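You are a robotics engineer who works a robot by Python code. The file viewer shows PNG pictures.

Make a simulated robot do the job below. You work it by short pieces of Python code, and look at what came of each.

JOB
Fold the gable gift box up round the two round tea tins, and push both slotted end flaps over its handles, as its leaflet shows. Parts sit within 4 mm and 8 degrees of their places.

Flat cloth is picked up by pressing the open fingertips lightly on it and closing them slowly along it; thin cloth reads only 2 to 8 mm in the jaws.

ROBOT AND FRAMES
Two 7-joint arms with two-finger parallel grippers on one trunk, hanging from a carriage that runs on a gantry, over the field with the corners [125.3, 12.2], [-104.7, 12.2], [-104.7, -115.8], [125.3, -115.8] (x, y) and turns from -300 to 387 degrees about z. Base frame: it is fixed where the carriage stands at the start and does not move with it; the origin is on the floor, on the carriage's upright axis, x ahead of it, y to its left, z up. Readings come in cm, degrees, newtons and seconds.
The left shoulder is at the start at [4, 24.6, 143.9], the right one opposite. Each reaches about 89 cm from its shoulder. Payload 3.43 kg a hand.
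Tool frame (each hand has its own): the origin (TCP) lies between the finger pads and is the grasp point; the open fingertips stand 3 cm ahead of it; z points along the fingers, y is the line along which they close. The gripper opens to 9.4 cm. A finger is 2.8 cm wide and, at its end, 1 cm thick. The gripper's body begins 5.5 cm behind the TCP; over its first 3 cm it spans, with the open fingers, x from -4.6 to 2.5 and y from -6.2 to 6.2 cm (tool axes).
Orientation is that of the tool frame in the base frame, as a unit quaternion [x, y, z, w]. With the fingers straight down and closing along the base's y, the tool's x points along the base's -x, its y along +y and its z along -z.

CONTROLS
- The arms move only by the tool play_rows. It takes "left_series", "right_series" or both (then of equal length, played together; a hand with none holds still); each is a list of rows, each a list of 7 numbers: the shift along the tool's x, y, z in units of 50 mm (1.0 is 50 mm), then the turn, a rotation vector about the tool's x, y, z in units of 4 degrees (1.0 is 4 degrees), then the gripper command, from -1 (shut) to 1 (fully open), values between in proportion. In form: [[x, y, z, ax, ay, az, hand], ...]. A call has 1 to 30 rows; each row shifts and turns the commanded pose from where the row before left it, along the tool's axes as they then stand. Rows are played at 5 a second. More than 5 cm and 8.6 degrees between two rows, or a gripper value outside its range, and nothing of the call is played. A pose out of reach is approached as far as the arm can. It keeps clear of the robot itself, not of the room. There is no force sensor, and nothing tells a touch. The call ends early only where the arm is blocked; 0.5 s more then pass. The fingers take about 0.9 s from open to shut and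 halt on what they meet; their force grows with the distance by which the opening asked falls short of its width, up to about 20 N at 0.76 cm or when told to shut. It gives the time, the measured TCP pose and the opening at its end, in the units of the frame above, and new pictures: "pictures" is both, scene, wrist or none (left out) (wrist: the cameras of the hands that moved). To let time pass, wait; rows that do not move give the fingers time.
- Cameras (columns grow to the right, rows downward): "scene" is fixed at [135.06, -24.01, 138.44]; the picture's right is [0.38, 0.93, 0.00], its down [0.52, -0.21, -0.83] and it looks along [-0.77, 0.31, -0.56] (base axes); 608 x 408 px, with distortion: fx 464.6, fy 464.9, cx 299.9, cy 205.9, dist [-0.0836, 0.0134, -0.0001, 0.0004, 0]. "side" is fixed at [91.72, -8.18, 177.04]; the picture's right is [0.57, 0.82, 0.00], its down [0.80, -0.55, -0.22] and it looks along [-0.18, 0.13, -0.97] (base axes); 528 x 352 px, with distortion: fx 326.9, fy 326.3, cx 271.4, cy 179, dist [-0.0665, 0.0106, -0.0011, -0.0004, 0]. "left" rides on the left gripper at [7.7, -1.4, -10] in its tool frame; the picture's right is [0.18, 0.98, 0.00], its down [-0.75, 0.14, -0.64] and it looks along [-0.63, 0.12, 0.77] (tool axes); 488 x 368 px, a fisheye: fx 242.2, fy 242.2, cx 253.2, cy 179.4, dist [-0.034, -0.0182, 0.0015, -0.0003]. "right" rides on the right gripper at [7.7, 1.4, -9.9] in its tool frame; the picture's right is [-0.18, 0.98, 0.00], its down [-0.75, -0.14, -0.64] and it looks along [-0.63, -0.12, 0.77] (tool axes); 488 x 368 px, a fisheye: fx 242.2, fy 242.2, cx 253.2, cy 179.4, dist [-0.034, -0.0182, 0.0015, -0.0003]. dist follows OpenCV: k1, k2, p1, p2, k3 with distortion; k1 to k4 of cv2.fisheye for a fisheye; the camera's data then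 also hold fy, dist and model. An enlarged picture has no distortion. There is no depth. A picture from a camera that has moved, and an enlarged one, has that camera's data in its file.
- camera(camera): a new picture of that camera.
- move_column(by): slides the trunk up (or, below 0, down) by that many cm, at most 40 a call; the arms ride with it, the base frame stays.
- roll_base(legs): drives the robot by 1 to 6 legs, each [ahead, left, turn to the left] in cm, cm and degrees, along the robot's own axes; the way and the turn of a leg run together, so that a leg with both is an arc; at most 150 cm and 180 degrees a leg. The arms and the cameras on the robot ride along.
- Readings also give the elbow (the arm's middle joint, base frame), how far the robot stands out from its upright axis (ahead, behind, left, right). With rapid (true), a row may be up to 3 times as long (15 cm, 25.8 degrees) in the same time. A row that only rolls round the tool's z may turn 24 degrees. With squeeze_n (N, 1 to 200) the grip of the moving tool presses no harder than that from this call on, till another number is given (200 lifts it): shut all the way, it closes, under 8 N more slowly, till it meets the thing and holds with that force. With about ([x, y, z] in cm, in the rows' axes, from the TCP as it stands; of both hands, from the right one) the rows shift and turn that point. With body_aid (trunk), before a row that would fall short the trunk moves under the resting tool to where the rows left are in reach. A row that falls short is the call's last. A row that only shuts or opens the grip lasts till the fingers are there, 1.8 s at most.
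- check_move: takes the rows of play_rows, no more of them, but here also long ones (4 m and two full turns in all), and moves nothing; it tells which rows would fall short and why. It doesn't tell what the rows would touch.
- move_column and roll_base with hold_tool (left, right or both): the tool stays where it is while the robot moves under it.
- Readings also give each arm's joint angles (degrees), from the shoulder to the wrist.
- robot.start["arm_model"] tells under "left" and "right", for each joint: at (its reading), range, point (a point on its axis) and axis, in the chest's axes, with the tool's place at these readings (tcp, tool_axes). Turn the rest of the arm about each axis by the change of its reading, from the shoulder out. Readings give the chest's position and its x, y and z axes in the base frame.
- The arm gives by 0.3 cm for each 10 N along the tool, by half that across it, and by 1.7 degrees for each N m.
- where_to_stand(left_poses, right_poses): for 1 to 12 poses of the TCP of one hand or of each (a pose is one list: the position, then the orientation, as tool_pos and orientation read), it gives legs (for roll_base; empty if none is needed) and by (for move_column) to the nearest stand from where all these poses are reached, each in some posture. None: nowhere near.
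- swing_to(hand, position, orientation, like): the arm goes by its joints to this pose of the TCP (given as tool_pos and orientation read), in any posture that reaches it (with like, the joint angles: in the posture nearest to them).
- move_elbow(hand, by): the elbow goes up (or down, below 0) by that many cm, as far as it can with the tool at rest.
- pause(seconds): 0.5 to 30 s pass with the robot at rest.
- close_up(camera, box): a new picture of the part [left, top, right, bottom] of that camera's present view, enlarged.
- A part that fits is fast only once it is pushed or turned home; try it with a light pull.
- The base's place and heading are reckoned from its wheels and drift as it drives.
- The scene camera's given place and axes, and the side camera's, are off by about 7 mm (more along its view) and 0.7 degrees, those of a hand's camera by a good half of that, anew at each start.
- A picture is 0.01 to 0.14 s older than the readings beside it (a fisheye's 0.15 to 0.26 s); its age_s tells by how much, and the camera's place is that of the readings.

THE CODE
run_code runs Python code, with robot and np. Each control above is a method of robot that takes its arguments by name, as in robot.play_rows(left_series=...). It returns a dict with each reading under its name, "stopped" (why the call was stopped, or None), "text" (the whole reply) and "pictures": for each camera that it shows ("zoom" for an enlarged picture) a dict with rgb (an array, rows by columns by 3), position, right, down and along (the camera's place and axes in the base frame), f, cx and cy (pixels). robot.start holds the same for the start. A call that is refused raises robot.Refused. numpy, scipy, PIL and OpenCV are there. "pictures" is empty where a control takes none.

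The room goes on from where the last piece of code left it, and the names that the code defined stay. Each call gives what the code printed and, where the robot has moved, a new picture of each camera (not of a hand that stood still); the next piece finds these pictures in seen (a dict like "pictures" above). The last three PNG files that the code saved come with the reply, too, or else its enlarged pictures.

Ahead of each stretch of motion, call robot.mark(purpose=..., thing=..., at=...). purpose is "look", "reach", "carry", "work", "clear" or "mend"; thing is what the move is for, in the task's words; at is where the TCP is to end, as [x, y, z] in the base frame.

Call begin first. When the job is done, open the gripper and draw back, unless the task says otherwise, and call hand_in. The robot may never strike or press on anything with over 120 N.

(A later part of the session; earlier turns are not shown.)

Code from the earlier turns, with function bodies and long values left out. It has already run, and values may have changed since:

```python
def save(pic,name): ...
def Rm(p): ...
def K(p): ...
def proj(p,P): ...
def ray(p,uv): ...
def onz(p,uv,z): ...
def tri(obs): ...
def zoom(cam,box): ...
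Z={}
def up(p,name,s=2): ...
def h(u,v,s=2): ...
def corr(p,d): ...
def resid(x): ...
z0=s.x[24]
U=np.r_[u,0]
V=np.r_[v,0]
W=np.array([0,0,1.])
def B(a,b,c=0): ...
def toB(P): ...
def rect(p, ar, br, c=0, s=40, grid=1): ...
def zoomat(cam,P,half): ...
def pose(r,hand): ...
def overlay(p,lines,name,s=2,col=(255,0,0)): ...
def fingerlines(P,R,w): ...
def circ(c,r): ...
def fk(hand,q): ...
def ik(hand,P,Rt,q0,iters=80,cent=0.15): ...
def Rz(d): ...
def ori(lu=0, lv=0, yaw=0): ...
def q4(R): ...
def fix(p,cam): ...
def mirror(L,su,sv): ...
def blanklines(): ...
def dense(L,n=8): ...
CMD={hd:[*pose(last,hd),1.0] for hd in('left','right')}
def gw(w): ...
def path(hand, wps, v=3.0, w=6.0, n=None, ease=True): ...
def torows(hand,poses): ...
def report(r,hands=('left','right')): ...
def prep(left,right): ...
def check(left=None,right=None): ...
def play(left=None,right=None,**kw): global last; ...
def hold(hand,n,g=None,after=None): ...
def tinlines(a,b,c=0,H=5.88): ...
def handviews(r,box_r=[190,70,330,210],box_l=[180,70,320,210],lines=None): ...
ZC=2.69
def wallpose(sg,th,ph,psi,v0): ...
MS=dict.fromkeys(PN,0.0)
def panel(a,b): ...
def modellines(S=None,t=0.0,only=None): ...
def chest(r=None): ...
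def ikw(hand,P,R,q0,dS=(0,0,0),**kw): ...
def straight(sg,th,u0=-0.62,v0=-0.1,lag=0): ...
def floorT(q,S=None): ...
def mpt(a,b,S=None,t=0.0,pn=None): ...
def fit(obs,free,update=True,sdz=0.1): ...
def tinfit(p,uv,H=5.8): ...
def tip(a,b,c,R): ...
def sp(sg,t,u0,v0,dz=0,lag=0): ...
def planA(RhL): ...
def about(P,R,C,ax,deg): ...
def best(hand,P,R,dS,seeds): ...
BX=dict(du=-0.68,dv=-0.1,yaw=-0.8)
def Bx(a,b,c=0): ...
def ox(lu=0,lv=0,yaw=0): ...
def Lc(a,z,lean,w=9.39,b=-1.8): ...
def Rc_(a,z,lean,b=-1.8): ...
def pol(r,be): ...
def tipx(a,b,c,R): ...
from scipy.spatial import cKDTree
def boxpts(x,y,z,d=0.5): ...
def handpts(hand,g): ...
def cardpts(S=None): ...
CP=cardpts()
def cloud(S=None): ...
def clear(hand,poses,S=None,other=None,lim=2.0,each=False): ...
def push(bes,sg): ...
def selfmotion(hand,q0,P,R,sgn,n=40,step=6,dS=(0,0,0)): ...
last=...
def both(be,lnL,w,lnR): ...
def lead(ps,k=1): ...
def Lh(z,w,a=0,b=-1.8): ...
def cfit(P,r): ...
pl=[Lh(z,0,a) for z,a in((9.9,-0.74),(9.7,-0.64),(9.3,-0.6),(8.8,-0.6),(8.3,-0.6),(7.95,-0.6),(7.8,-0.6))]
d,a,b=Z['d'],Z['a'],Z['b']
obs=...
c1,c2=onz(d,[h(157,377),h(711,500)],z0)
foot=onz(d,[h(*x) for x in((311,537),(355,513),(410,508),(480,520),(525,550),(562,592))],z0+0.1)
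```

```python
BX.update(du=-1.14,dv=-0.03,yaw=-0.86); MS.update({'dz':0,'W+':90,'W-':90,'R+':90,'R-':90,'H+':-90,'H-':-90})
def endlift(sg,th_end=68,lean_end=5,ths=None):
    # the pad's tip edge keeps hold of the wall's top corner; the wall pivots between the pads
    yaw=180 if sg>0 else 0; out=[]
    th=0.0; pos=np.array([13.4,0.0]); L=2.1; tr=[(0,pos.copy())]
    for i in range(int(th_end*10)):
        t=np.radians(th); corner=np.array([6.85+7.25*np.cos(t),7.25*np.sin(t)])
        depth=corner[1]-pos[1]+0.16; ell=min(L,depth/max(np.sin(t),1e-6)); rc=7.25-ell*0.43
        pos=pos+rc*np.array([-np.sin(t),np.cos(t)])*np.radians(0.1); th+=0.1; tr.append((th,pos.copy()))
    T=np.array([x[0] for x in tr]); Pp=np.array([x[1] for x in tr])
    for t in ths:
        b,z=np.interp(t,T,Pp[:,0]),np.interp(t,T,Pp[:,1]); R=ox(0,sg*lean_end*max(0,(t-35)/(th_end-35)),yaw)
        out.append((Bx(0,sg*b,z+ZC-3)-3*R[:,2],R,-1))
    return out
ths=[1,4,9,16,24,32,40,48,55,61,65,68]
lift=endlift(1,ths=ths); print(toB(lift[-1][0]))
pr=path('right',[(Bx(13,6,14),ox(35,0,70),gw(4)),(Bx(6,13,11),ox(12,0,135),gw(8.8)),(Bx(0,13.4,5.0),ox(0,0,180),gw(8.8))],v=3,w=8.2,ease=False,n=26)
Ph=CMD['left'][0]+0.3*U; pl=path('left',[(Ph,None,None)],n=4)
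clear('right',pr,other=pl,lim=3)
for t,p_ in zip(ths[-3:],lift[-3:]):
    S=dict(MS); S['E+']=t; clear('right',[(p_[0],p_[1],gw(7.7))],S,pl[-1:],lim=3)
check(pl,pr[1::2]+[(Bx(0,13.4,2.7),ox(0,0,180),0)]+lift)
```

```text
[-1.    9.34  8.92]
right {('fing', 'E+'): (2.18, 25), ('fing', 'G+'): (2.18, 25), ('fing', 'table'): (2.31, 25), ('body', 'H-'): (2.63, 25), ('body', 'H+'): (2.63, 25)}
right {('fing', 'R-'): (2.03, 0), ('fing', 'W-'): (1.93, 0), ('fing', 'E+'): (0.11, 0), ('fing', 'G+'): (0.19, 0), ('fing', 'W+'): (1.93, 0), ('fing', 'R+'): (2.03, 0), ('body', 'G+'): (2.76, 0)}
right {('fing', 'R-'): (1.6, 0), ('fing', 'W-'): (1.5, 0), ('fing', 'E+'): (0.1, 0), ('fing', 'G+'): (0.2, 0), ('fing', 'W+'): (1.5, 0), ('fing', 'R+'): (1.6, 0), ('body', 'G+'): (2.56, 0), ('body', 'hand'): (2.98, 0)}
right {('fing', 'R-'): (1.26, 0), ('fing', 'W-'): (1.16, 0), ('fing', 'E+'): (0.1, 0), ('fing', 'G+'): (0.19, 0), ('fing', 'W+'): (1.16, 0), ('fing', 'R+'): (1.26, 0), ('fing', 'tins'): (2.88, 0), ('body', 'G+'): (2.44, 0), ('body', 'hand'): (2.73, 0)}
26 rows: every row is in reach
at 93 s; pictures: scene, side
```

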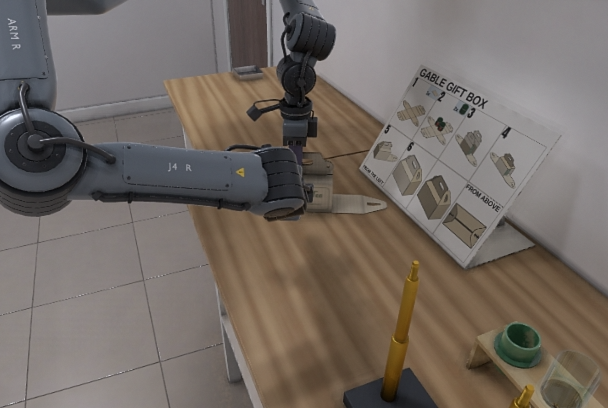

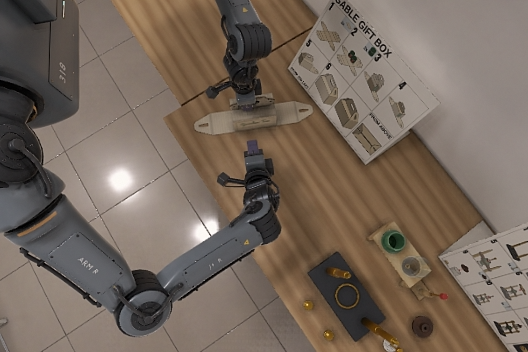

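```python
def maxstep(hand,ps):
    a=np.array(torows(hand,ps)); return np.linalg.norm(a[:,:3],axis=1).max()*5,np.linalg.norm(a[:,3:6],axis=1).max()*4
print(maxstep('right',pr))
robot.mark(purpose='reach',thing='far end wall with its slotted flap',at=[float(x) for x in Bx(0,13.4,2.7)])
r=play(pl,pr); print(r['right_elbow'])
Z['a']=fix(zoom('right',[120,30,400,240]),'right'); overlay(Z['a'],modellines(only=['E+','G+','W+','W-'])+fingerlines(*pose(r,'right'),r['right_gripper_width']),'a.png')
Z['d']=fix(zoom('left',[195,10,335,110]),'left'); overlay(Z['d'],modellines(t=0.16,only=['E-','W+','W-','R+','R-']),'b.png')
```

```text
(np.float64(1.5657412035617164), np.float64(7.260391963890478))
t 101.1 stopped None
left B [-1.03 -1.67 10.92] err [0.05 0.22 0.12] ang 0.19 w 0.8 q [66.9, 11.7, -100.3, 87.0, -73.7, -21.9, 164.1]
right B [-0.8  13.41  4.8 ] err [ 0.14  0.04 -0.2 ] ang 0.23 w 8.85 q [47.5, -10.7, -39.7, 26.5, -50.4, -60.9, -97.6]
[63.42, -5.93, 117.39]
at 101 s; pictures: scene, right, left, side, a.png, b.png
```

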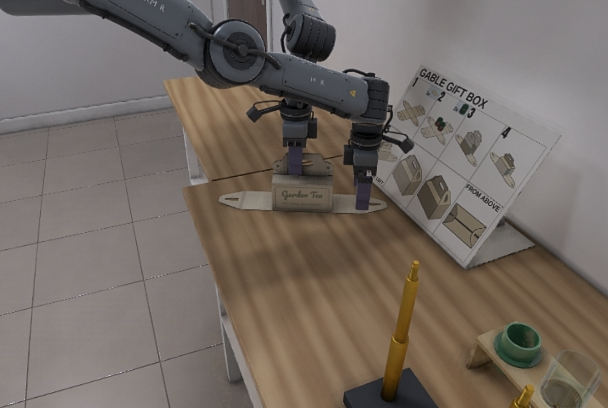

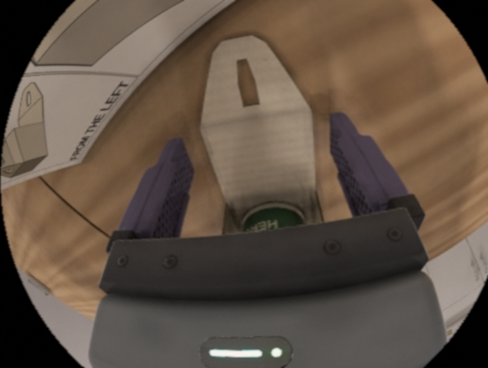

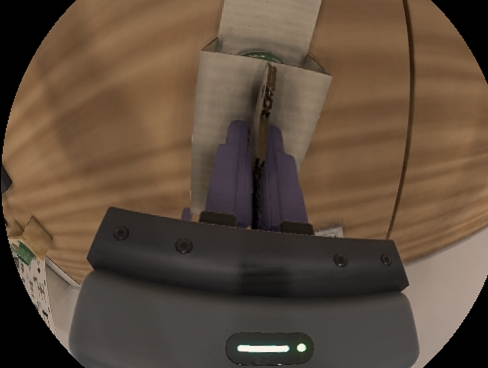

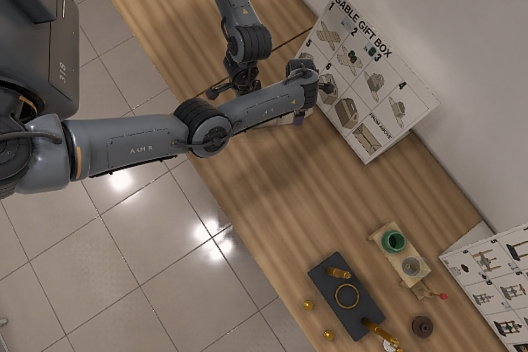

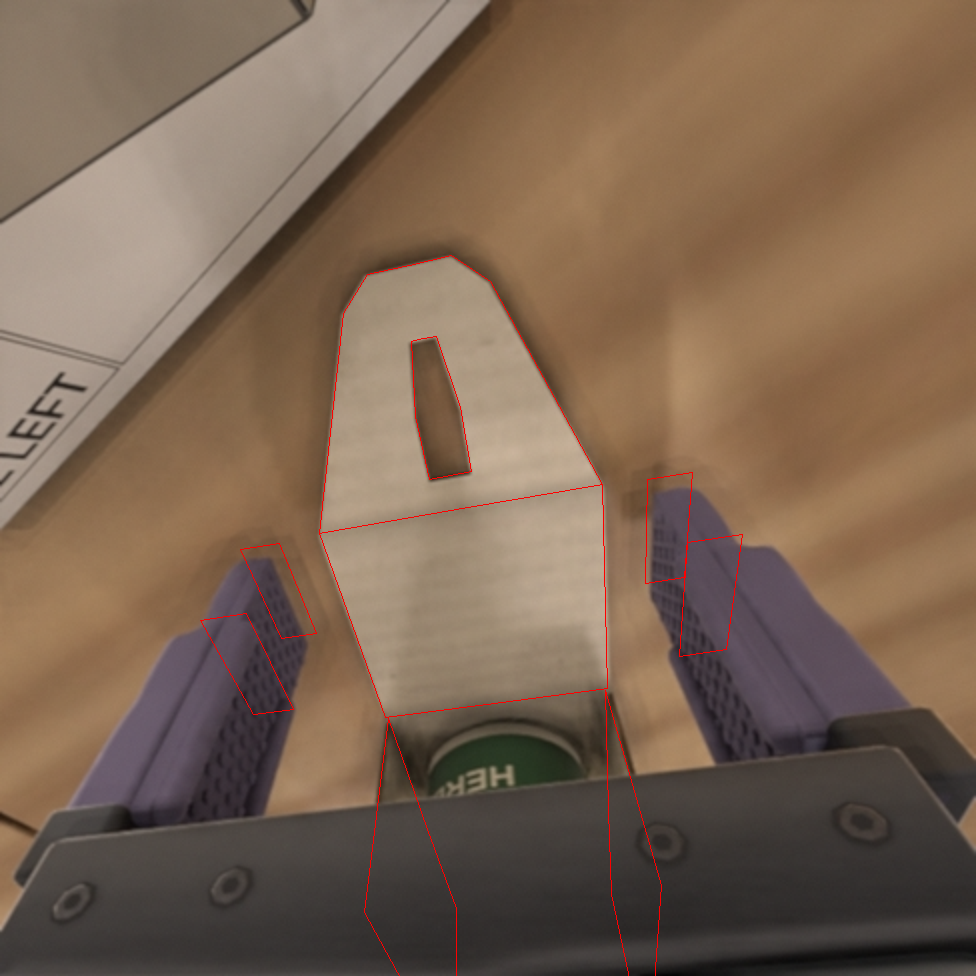

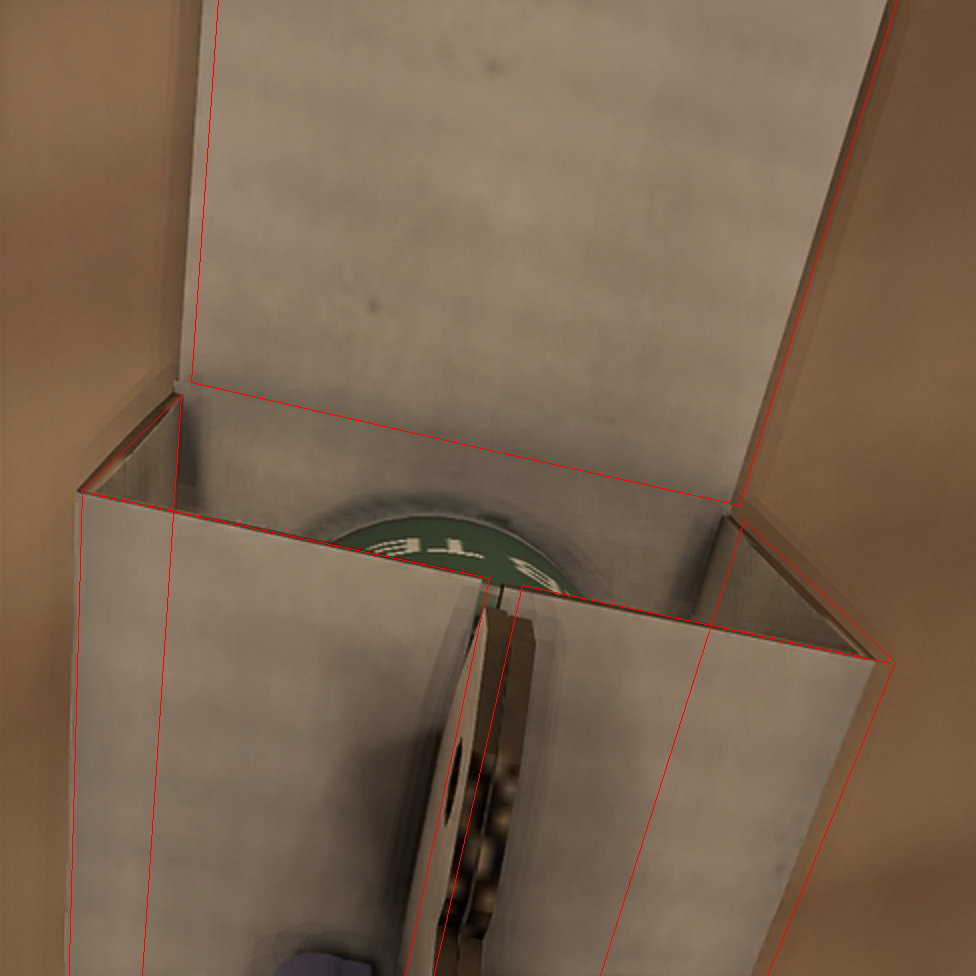

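```python
p=fix(zoom('right',[215,175,335,245]),'right'); up(p,'c.png'); Z['ft']=p
R180=ox(0,0,180); OFR=-0.14*U+0.17*W
pr=path('right',[(Bx(0,13.45,ZC-0.1)+OFR,R180,gw(8.6))],n=4)
pr+=hold('right',1,None,pr); pr+=hold('right',4,-1,pr)
r=play(right=pr,squeeze_n=7)
Z['a']=fix(zoom('right',[150,60,370,240]),'right'); overlay(Z['a'],modellines(only=['E+','G+']),'a.png')
p=fix(zoom('scene',[320,170,400,225]),'scene'); up(p,'b.png')
```

```text
t 104.0 stopped None
right B [-1.1  13.47  2.7 ] err [-0.02  0.05 -0.06] ang 0.2 w 7.63 q [48.5, -14.2, -37.8, 17.1, -39.0, -58.2, -109.5]
at 104 s; pictures: scene, right, side, c.png, a.png, b.png
```

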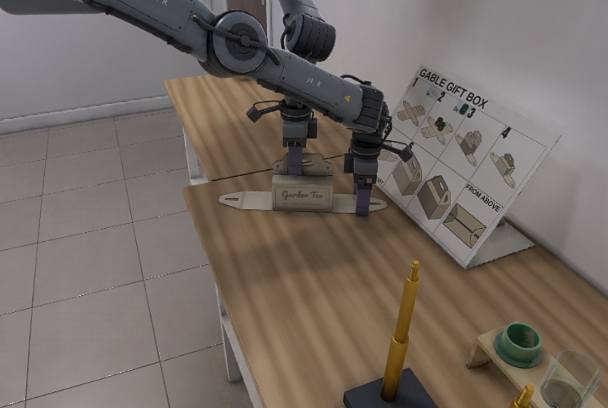

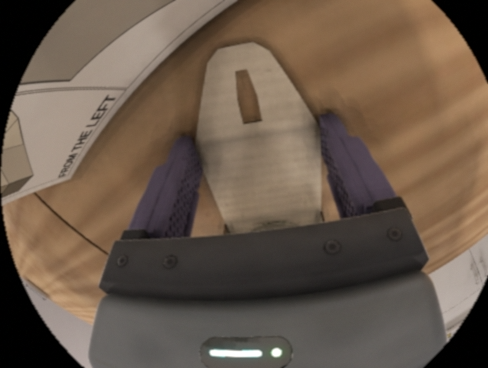

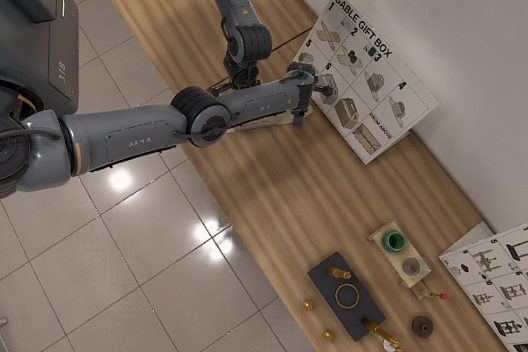

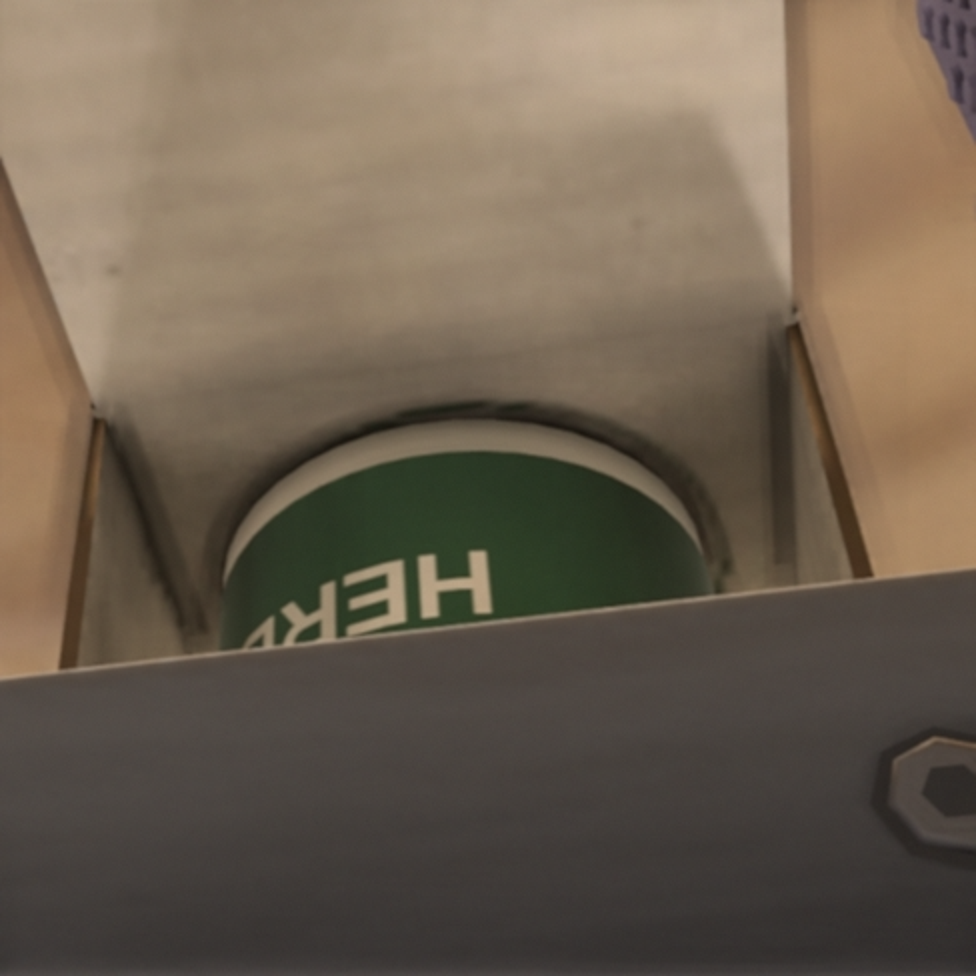

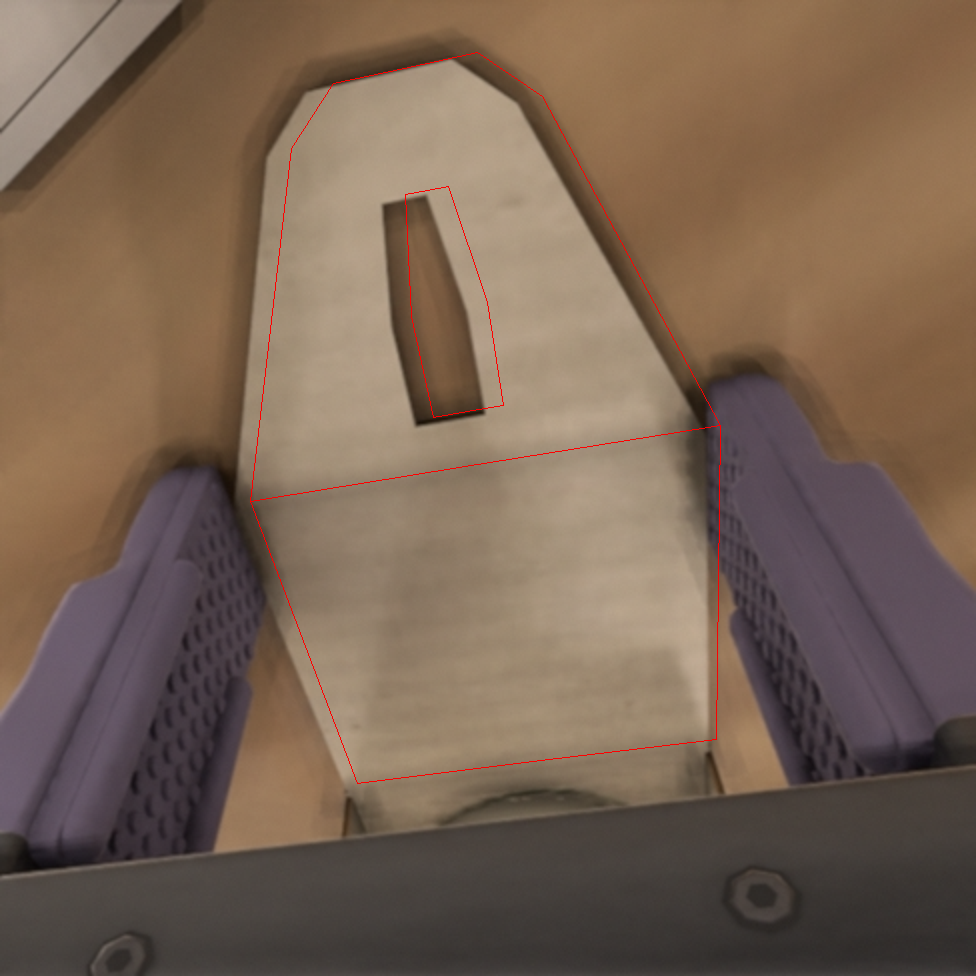

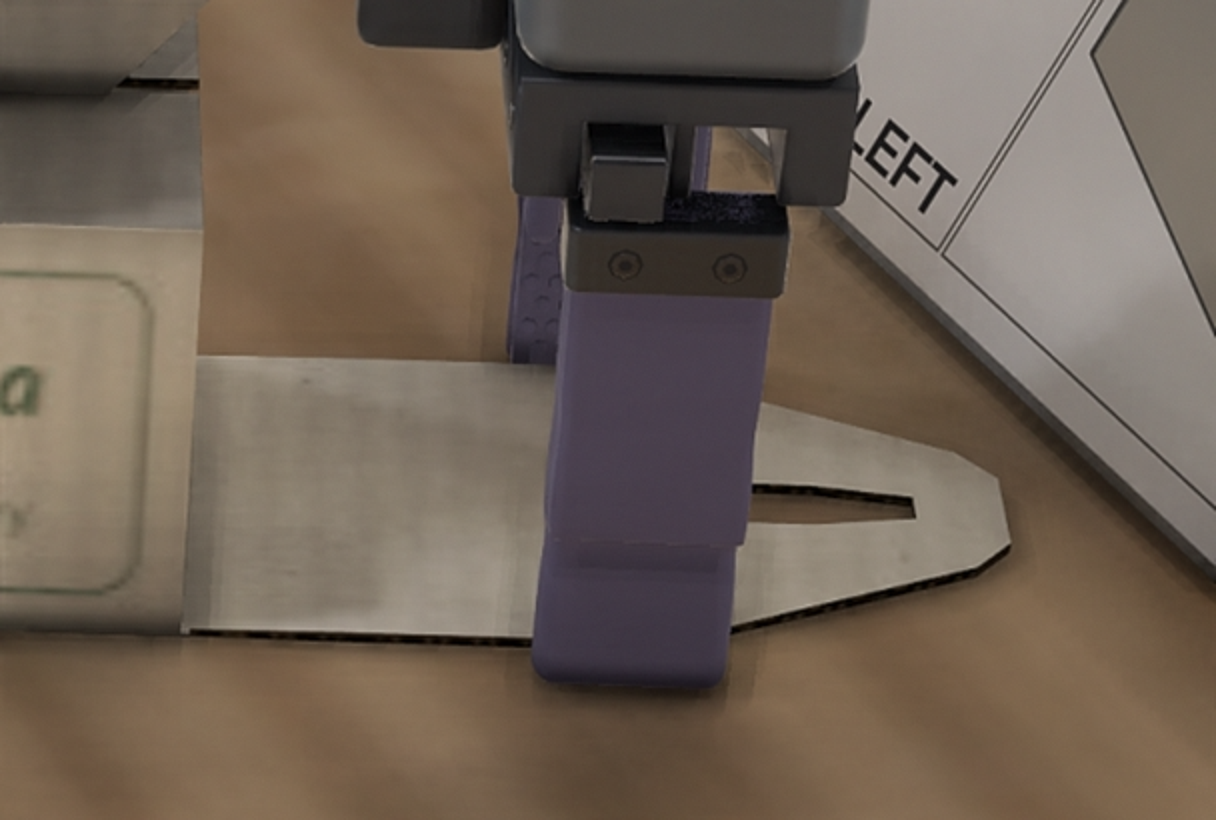

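```python
lift=[(P+0.17*W+0.05*V-np.interp(i,[0,4],[0.14,0.03])*U,R,g) for i,(P,R,g) in enumerate(endlift(1,ths=ths))]
robot.mark(purpose='work',thing='far end wall with its slotted flap',at=[float(x) for x in lift[-1][0]])
r=play(right=lift); report(r,['left'])
S=dict(MS); S['E+']=68
Z['a']=fix(zoom('scene',[265,135,400,225]),'scene'); overlay(Z['a'],modellines(S),'a.png')
```

```text
t 106.9 stopped None
right B [-0.92  9.46  8.94] err [ 0.11  0.07 -0.15] ang 0.11 w 7.63 q [42.9, -10.3, -28.4, 38.2, -72.0, -75.1, -81.5]
t 106.9 stopped None
left B [-1.02 -1.7  10.92] err [0.06 0.2  0.12] ang 0.29 w 0.8 q [66.8, 11.7, -100.4, 86.9, -73.5, -22.0, 164.0]
at 107 s; pictures: scene, right, side, a.png
```

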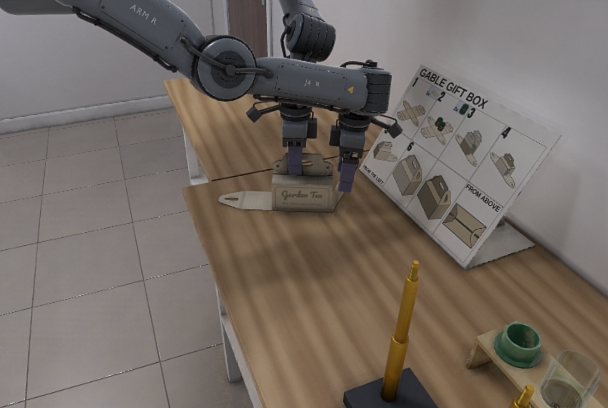

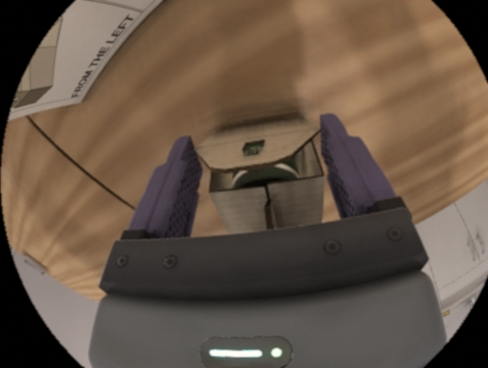

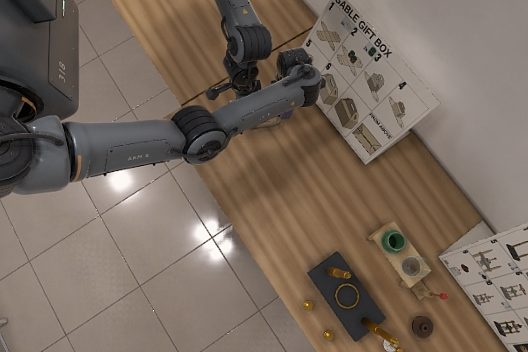

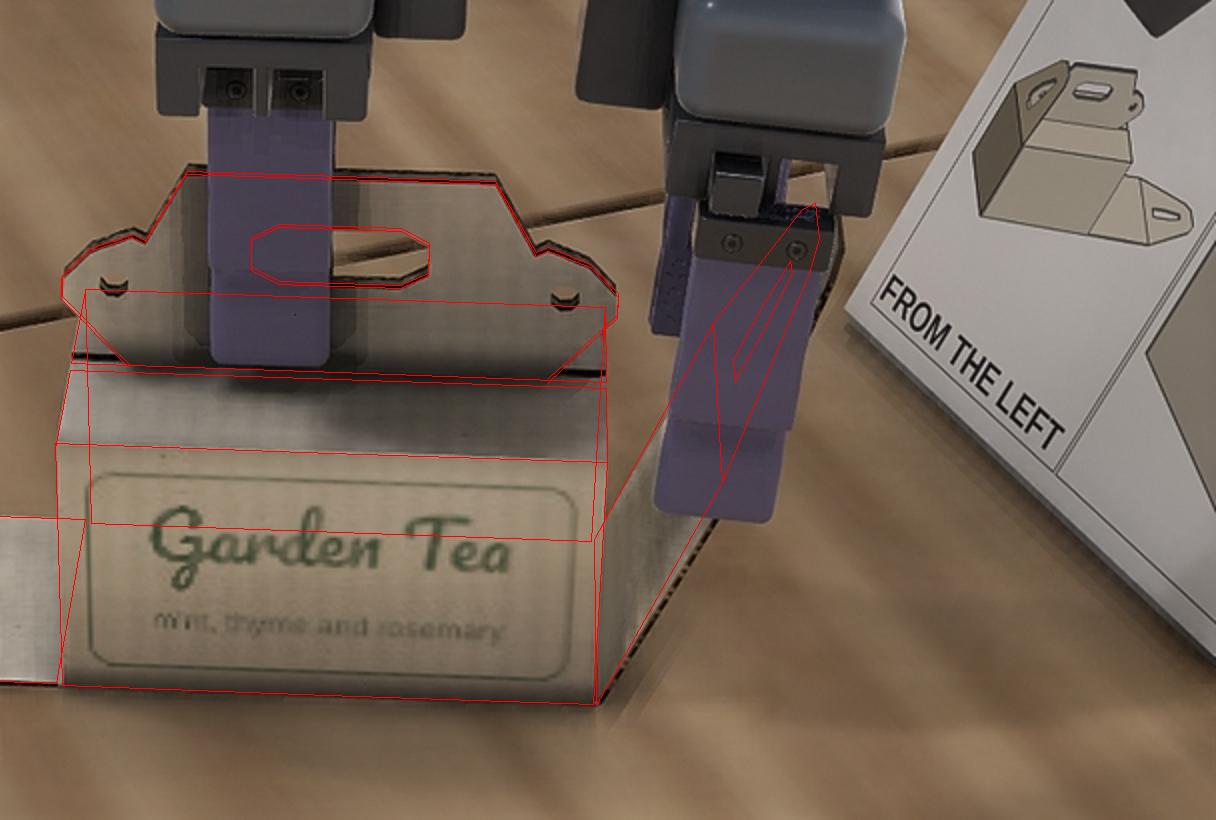

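```python
robot.mark(purpose='clear',thing='far end wall with its slotted flap',at=[float(x) for x in CMD['right'][0]])
r=play(right=hold('right',3,gw(8.8)),squeeze_n=200)
S=dict(MS); S['E+']=26
Z['a']=fix(zoom('scene',[265,135,400,225]),'scene'); overlay(Z['a'],modellines(S,only=['E+','G+']),'a.png')
Z['b']=fix(zoom('right',[170,40,350,240]),'right'); overlay(Z['b'],modellines(S,only=['E+','G+','W+','W-','R+','R-']),'b.png')
```

```text
t 108.0 stopped None
right B [-1.12  9.38  8.9 ] err [-0.09 -0.01 -0.19] ang 0.11 w 8.83 q [42.8, -10.3, -28.5, 38.3, -71.9, -75.1, -81.5]
at 108 s; pictures: scene, right, side, a.png, b.png
```

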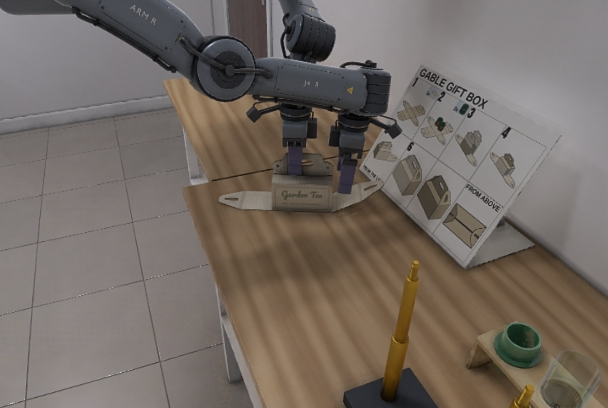

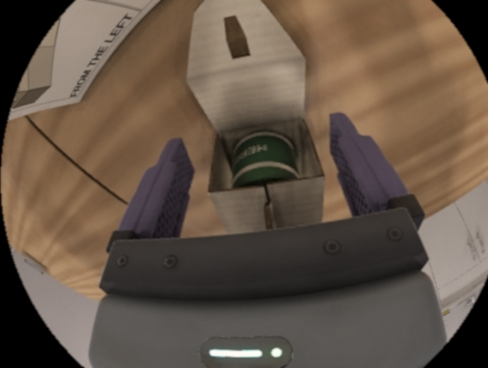

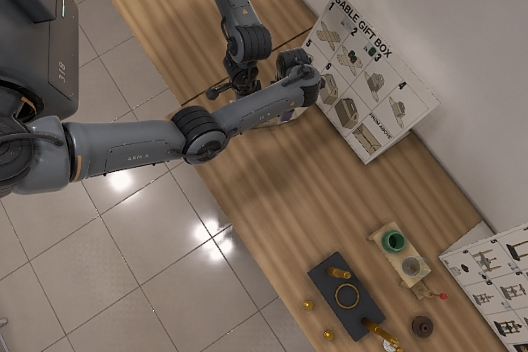

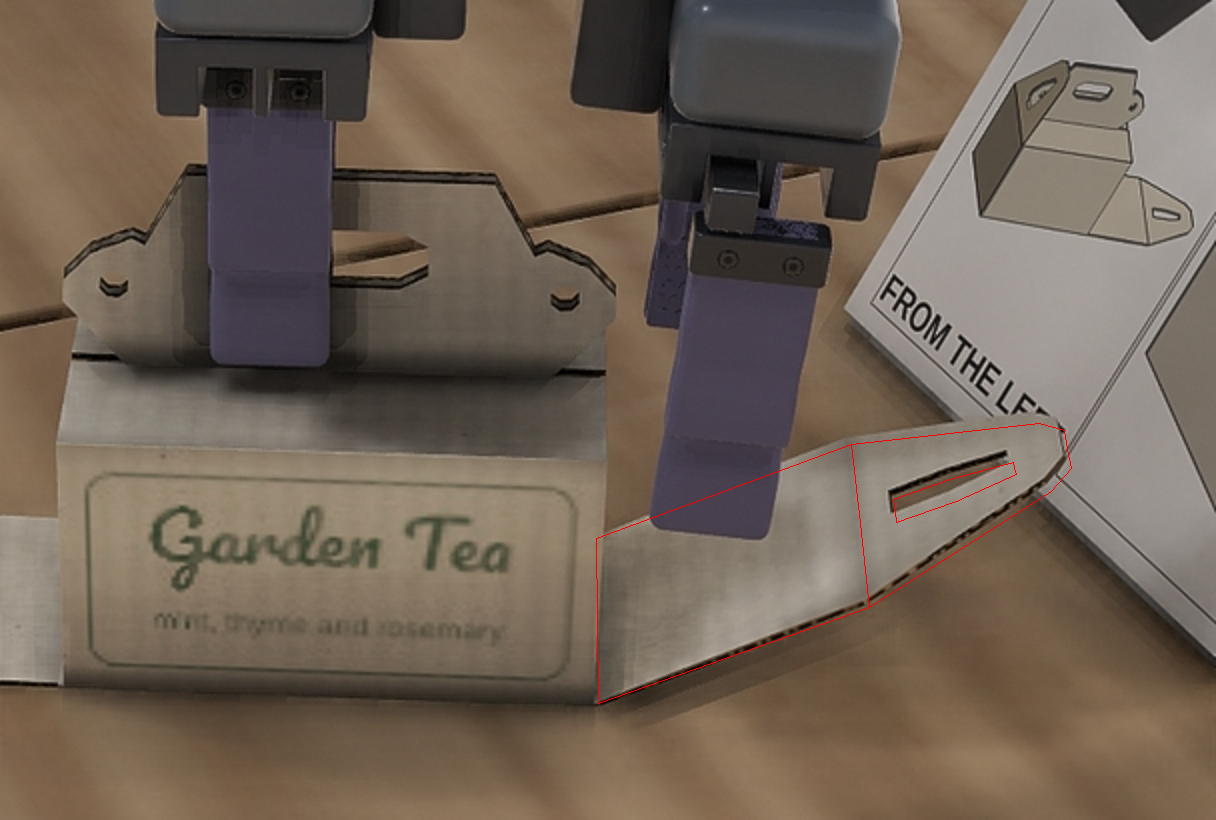

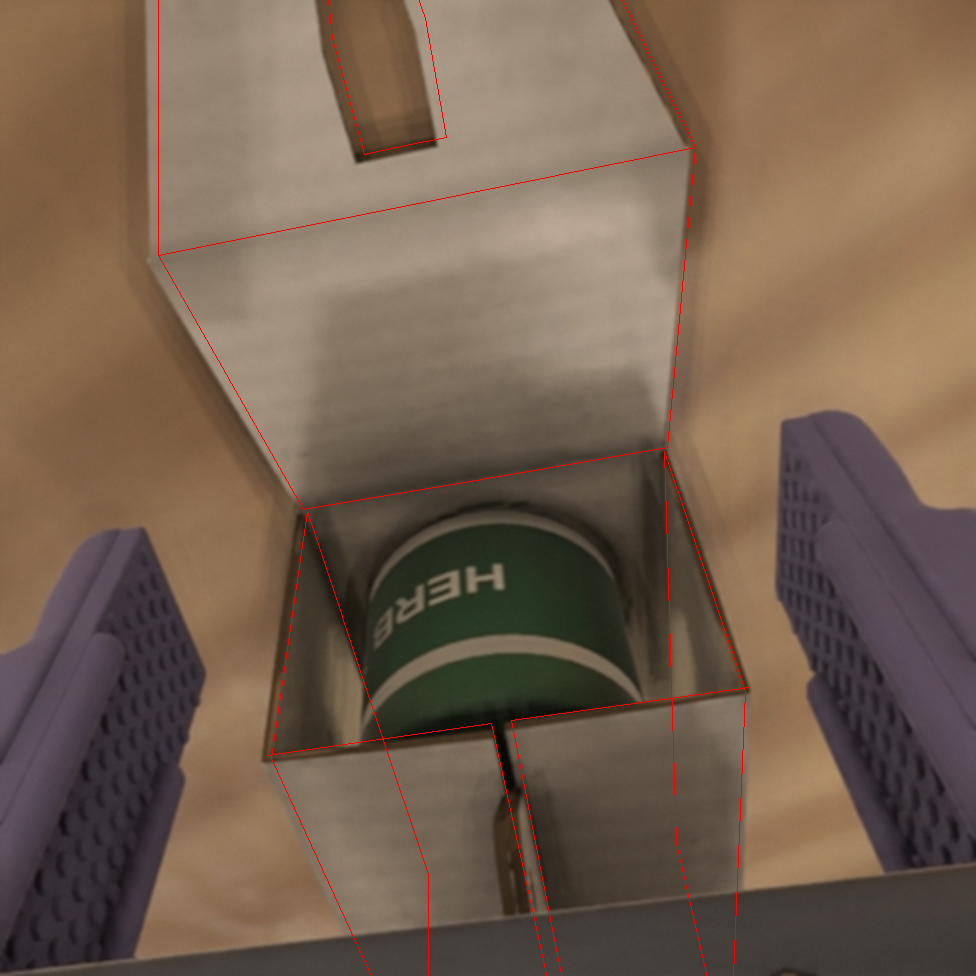

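```python
MS.update({'E+':26.3,'G+':2.5})
P,R=CMD['right'][:2]
for sg in(1,-1):
    for q,e,m,el in selfmotion('right',last['right_joint angles'],P,R,sg,n=28,step=8)[::4]: print(sg,np.round(q),round(e,2),round(m),el)
def sideR(sg,lean,psi):
    # hand leaning to the side sg*u, its lean direction turned by psi about the vertical
    return Rz(psi)@ox(sg*lean,0,180 if sg>0 else 0)
for b,z,ln,psi in((17.5,1.5,55,-25),(17.5,1.5,55,-10),(15,8,52,-15),(7,11,50,0)):
    R=sideR(1,ln,psi); print(b,z,psi,best('right',tipx(1.2,b,z,R),R,(0,0,0),[[52,11,-73,34,-52,28,-80],[40,25,-58,70,-54,9,-70]]))
```

```text
1 [ 41. -11. -24.  41. -70. -79. -85.] 0.0 12 [ 63.19  -8.07 114.79]
1 [  33.  -13.  -17.   50.  -54.  -90. -105.] 0.0 10 [ 60.93 -10.83 112.  ]
1 [  27.  -14.  -18.   58.  -32.  -93. -126.] 0.0 9 [ 59.39 -12.9  110.38]
1 [  25.  -14.  -22.   61.   -8.  -94. -146.] 0.0 9 [ 58.49 -13.9  109.73]
1 [  25.  -15.  -26.   60.   17.  -94. -166.] 0.0 6 [ 57.74 -13.7  109.91]
1 [  25.  -16.  -27.   59.   24.  -94. -172.] 0.0 0 [ 57.48 -13.43 110.12]
1 [  25.  -16.  -27.   59.   24.  -94. -172.] 0.0 0 [ 57.48 -13.43 110.12]
-1 [ 45. -10. -32.  37. -74. -71. -78.] 0.0 10 [ 64.17  -6.79 116.39]
-1 [ 52.  -8. -52.  33. -78. -51. -66.] 0.0 6 [ 65.26  -4.8  119.29]
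-1 [ 59.  -8. -73.  34. -77. -30. -56.] 0.0 7 [ 65.71  -3.41 121.72]
-1 [ 66.  -8. -94.  37. -74. -10. -45.] 0.0 10 [ 66.07  -2.28 124.09]
-1 [  73.   -9. -115.   44.  -65.    7.  -33.] 0.0 14 [ 66.23  -1.17 126.92]
-1 [  80.  -11. -133.   51.  -52.   21.  -18.] 0.0 12 [ 65.62  -0.09 130.2 ]
-1 [  85.  -15. -147.   56.  -38.   28.   -5.] 0.05 0 [ 64.23   0.63 132.83]
17.5 1.5 -25 (array([ 37.02,  14.07, -58.62,  45.54, -31.48,   9.69, -68.78]), np.float64(2.2563572725031605e-14), np.float64(37.072536249111955))
17.5 1.5 -10 (array([ 51.79,   6.68, -93.64,  25.34, -23.19,  39.22, -54.33]), np.float64(4.3055384144134265e-14), np.float64(23.339995859057094))
15 8 -15 (array([ 40.5 ,  22.06, -60.01,  62.46, -42.57,   4.27, -64.01]), np.float64(3.8559507442775985e-14), np.float64(41.42898614889731))
7 11 0 (array([ 43.13,  29.58, -66.53,  77.66, -49.71,   6.18, -62.68]), np.float64(5.040506810556265e-14), np.float64(34.286465354947865))
at 108 s; pictures: none, as the robot has not moved
```

```python
def sideP(sg,a,b,z,ln,psi,g=-1):
    R=sideR(sg,ln,psi); return tipx(sg*a,sg*b,z,R),R,g
def contact(sg,ps,hand):
    c='+' if sg>0 else '-'; G=np.array(CP['G'+c]); E=np.array(CP['E'+c])
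    for P,R,g in ps:
        X=np.concatenate(list(handpts(hand,g).values()))@R.T+P; t=cKDTree(X); hit=None
        for s_ in np.arange(135,20,-0.5):
            S=dict(MS); e=min(s_/1.17,90) if s_>30 else s_/1.17; S['E'+c]=e; S['G'+c]=s_-e
            for pn,L in(('G'+c,G),('E'+c,E)):
                a0,b0=L[0]; p0=mpt(a0,b0,S,0.16,pn); ea=mpt(a0+1,b0,S,0.16,pn)-p0; eb=mpt(a0,b0+1,S,0.16,pn)-p0
                d=t.query(p0+(L[:,:1]-a0)*ea+(L[:,1:]-b0)*eb)[0]
                if d.min()<0.14: hit=(round(e,1),round(s_,1),pn,L[d.argmin()]); break
            if hit: break
        print(toB(P+3*R[:,2]),hit)
def arcP(sg,be,r_,a,ln,psi): return sideP(sg,a,6.85+r_*np.cos(np.radians(be))+1.4,r_*np.sin(np.radians(be))-1.9,ln,psi)
def pushway(sg):
    s=-sg*sg
    k=-1 if sg>0 else -1
    return [arcP(sg,be,r_,a,ln,psi) for be,r_,a,ln,psi in((19,10.7,0.8,55,-25),(24,10.7,0.8,55,-25),(31,10.8,0.8,55,-24),(39,10.9,0.7,54,-22),(47,11.0,0.6,54,-19),(55,11.2,0.5,53,-16),(63,11.5,0.4,52,-12),(70,11.8,0.4,51,-8),(76,12.2,0.4,50,-4),(80,12.5,0.4,50,-1))]
pw=pushway(1)
fin=[sideP(1,0.4,b,z,50,0) for b,z in((9.8,10.8),(9.0,11.1),(8.2,11.3),(7.5,11.4),(6.9,11.4),(6.5,11.35))]
contact(1,pw+fin,'right')
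pa=path('right',[(Bx(4,11,10.5),sideR(1,14,-5),gw(5)),sideP(1,7,14.5,5.5,40,-18),sideP(1,6,16.5,2.2,55,-25),pw[0]],v=2.4,w=6.5)
clear('right',pa,other=[CMD['left']],lim=2.5); S=dict(MS); S.update({'E+':90,'G+':29}); clear('right',fin[-1:],S,other=[CMD['left']],lim=3)
print(len(pa),maxstep('right',pa+pw+fin))
```

```text
[-0.06 18.32  1.58] (np.float64(28.6), np.float64(33.5), 'G+', array([ 2.25, 17.55]))
[-0.07 17.98  2.45] (np.float64(32.1), np.float64(37.5), 'G+', array([ 2.25, 17.55]))
[-0.08 17.46  3.66] (np.float64(38.5), np.float64(45.0), 'G+', array([ 2.  , 18.08]))
[-0.19 16.68  4.96] (np.float64(44.4), np.float64(52.0), 'G+', array([ 1.75, 18.34]))
[-0.3  15.71  6.14] (np.float64(50.9), np.float64(59.5), 'G+', array([ 1.75, 18.6 ]))
[-0.42 14.63  7.27] (np.float64(56.8), np.float64(66.5), 'G+', array([ 1.75, 18.86]))
[-0.54 13.43  8.35] (np.float64(62.4), np.float64(73.0), 'G+', array([ 1.5 , 18.86]))
[-0.56 12.25  9.19] (np.float64(67.5), np.float64(79.0), 'G+', array([ 1.5 , 18.86]))
[-0.57 11.16  9.94] (np.float64(72.2), np.float64(84.5), 'G+', array([ 1.25, 19.39]))
[-0.58 10.38 10.41] (np.float64(75.2), np.float64(88.0), 'G+', array([ 1.25, 19.39]))
[-0.59  9.76 10.8 ] (np.float64(78.2), np.float64(91.5), 'G+', array([ 2.  , 17.82]))
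[-0.6   8.96 11.1 ] (np.float64(82.5), np.float64(96.5), 'G+', array([ 1.  , 17.29]))
[-0.62  8.16 11.3 ] (np.float64(86.3), np.float64(101.0), 'G+', array([ 1.  , 17.55]))
[-0.63  7.46 11.4 ] (90, np.float64(105.5), 'G+', array([ 1.  , 17.55]))
[-0.64  6.86 11.4 ] (90, np.float64(114.5), 'G+', array([ 1.  , 17.82]))
[-0.64  6.46 11.35] (90, np.float64(119.5), 'G+', array([ 1.  , 17.82]))
right {('fing', 'R-'): (1.46, 0), ('fing', 'W-'): (1.38, 0), ('fing', 'W+'): (1.44, 0), ('fing', 'R+'): (1.6, 0), ('fing', 'H-'): (2.42, 2), ('fing', 'E+'): (2.07, 14), ('fing', 'G+'): (0.06, 14), ('fing', 'table'): (1.03, 14)}
right {('fing', 'H-'): (0.78, 0), ('fing', 'G+'): (0.15, 0), ('fing', 'H+'): (0.65, 0), ('fing', 'hand'): (2.93, 0), ('body', 'hand'): (1.97, 0)}
15 (np.float64(2.1878995201764213), np.float64(6.374104947357038))
at 108 s; pictures: none, as the robot has not moved
```

```python
def pushway(sg):
    return [arcP(sg,be,r_,a,ln,psi) for be,r_,a,ln,psi in((17.5,10.6,1.1,55,-25),(23,10.5,0.9,55,-25),(31,10.5,0.8,55,-24),(39,10.5,0.7,54,-22),(47,10.6,0.6,54,-19),(55,10.8,0.5,53,-16),(63,11.1,0.4,52,-12),(70,11.5,0.4,51,-8),(76,12.0,0.4,50,-4),(80,12.4,0.4,50,-1))]
pw=pushway(1)
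robot.mark(purpose='reach',thing='far slotted end flap (from outside)',at=[float(x) for x in pw[0][0]])
r=robot.move_elbow(hand='right',by=6); last=r; report(r,['right'])
pa=path('right',[(Bx(4,11,10.5),sideR(1,14,-5),gw(5)),sideP(1,7,14.5,5.5,40,-18),sideP(1,6,16.5,2.2,55,-25),pw[0]],v=2.4,w=6.5)
clear('right',pa,other=[CMD['left']],lim=2.0)
c=check(right=pa+pw[1:]+fin[:4])
if 'every row' in c['text']:
    r=play(right=pa)
    Z['a']=fix(zoom('scene',[265,135,400,225]),'scene'); up(Z['a'],'a.png')
    Z['b']=fix(zoom('right',[130,60,350,240]),'right'); overlay(Z['b'],modellines(only=['E+','G+']),'b.png')
```

```text
t 109.4 stopped None
right B [-1.04  9.51  8.9 ] err [-0.02  0.12 -0.19] ang 0.29 w 8.83 q [57.7, -7.7, -68.4, 33.2, -78.0, -35.0, -57.8]
right {('fing', 'R-'): (1.46, 0), ('fing', 'W-'): (1.38, 0), ('fing', 'W+'): (1.44, 0), ('fing', 'R+'): (1.6, 0), ('fing', 'G+'): (0.11, 14), ('fing', 'table'): (0.74, 14)}
28 rows: every row is in reach
t 112.9 stopped None
right B [ 2.45 17.17  3.02] err [ 0.01 -0.07  0.01] ang 0.35 w 0.02 q [36.7, 10.8, -50.3, 40.4, -36.9, 7.4, -76.6]
at 113 s; pictures: scene, right, side, a.png, b.png
```

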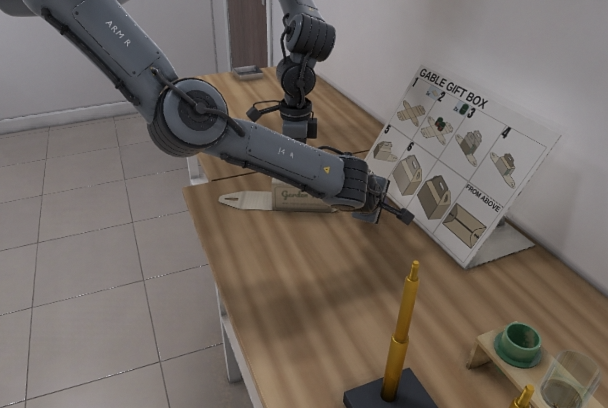

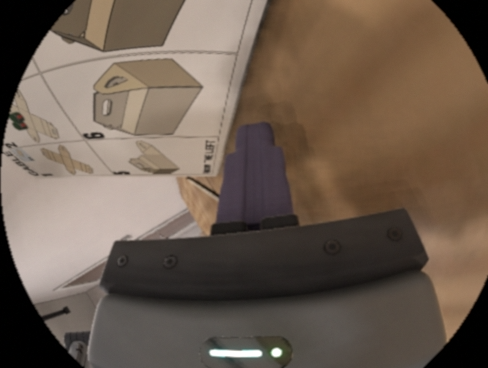

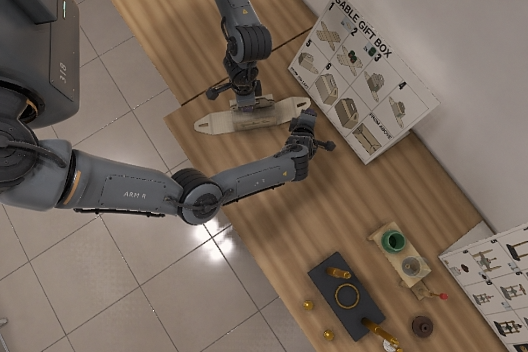

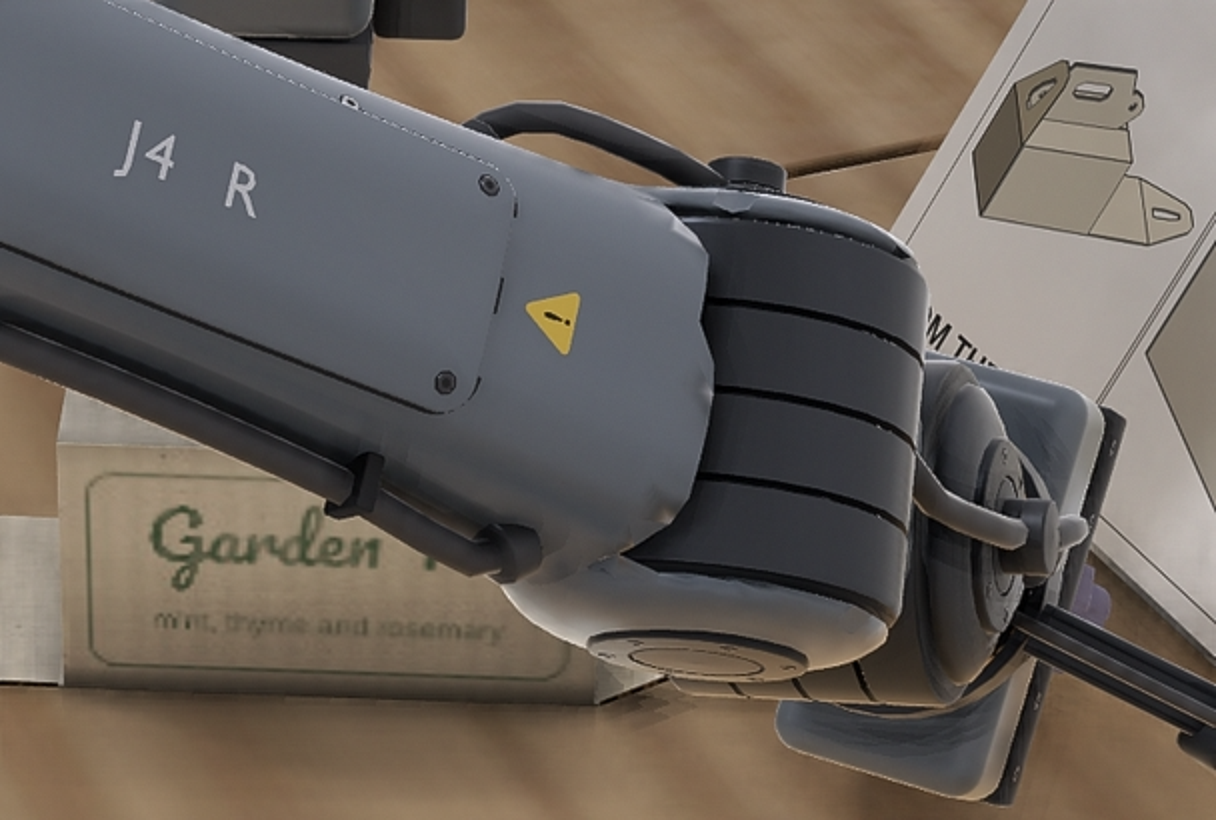

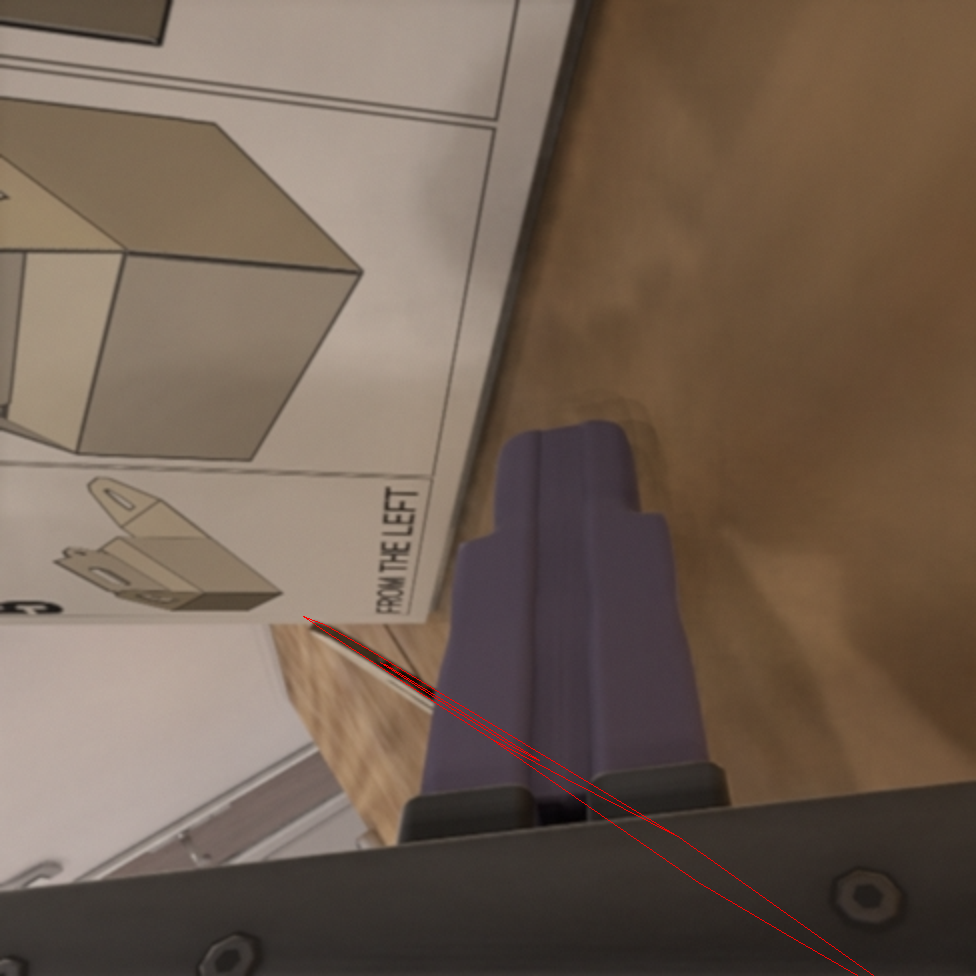

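```python
robot.mark(purpose='work',thing='far slotted end flap',at=[float(x) for x in fin[-1][0]])
pl=path('left',[(CMD['left'][0]-0.15*W,None,None)],n=3)
r=play(pl,pw[1:]+fin[:2])
S=dict(MS); S.update({'E+':82.5,'G+':14})
Z['a']=fix(zoom('side',[235,75,315,140]),'side'); overlay(Z['a'],modellines(S,only=['E+','G+','H+']),'a.png')
Z['b']=fix(zoom('right',[130,60,370,240]),'right'); overlay(Z['b'],modellines(S,only=['E+','G+']),'b.png')
Z['c']=fix(zoom('scene',[265,135,400,225]),'scene'); up(Z['c'],'c.png')
```

```text
t 115.6 stopped None
left B [-1.03 -1.69 10.75] err [0.06 0.2  0.1 ] ang 0.15 w 0.8 q [66.9, 11.8, -100.2, 87.0, -73.7, -21.9, 164.1]
right B [ 1.71  8.88 12.82] err [ 0.02 -0.04 -0.21] ang 0.36 w 0.02 q [38.7, 23.0, -52.8, 70.6, -59.4, 0.1, -71.0]
at 116 s; pictures: scene, right, side, a.png, b.png, c.png
```

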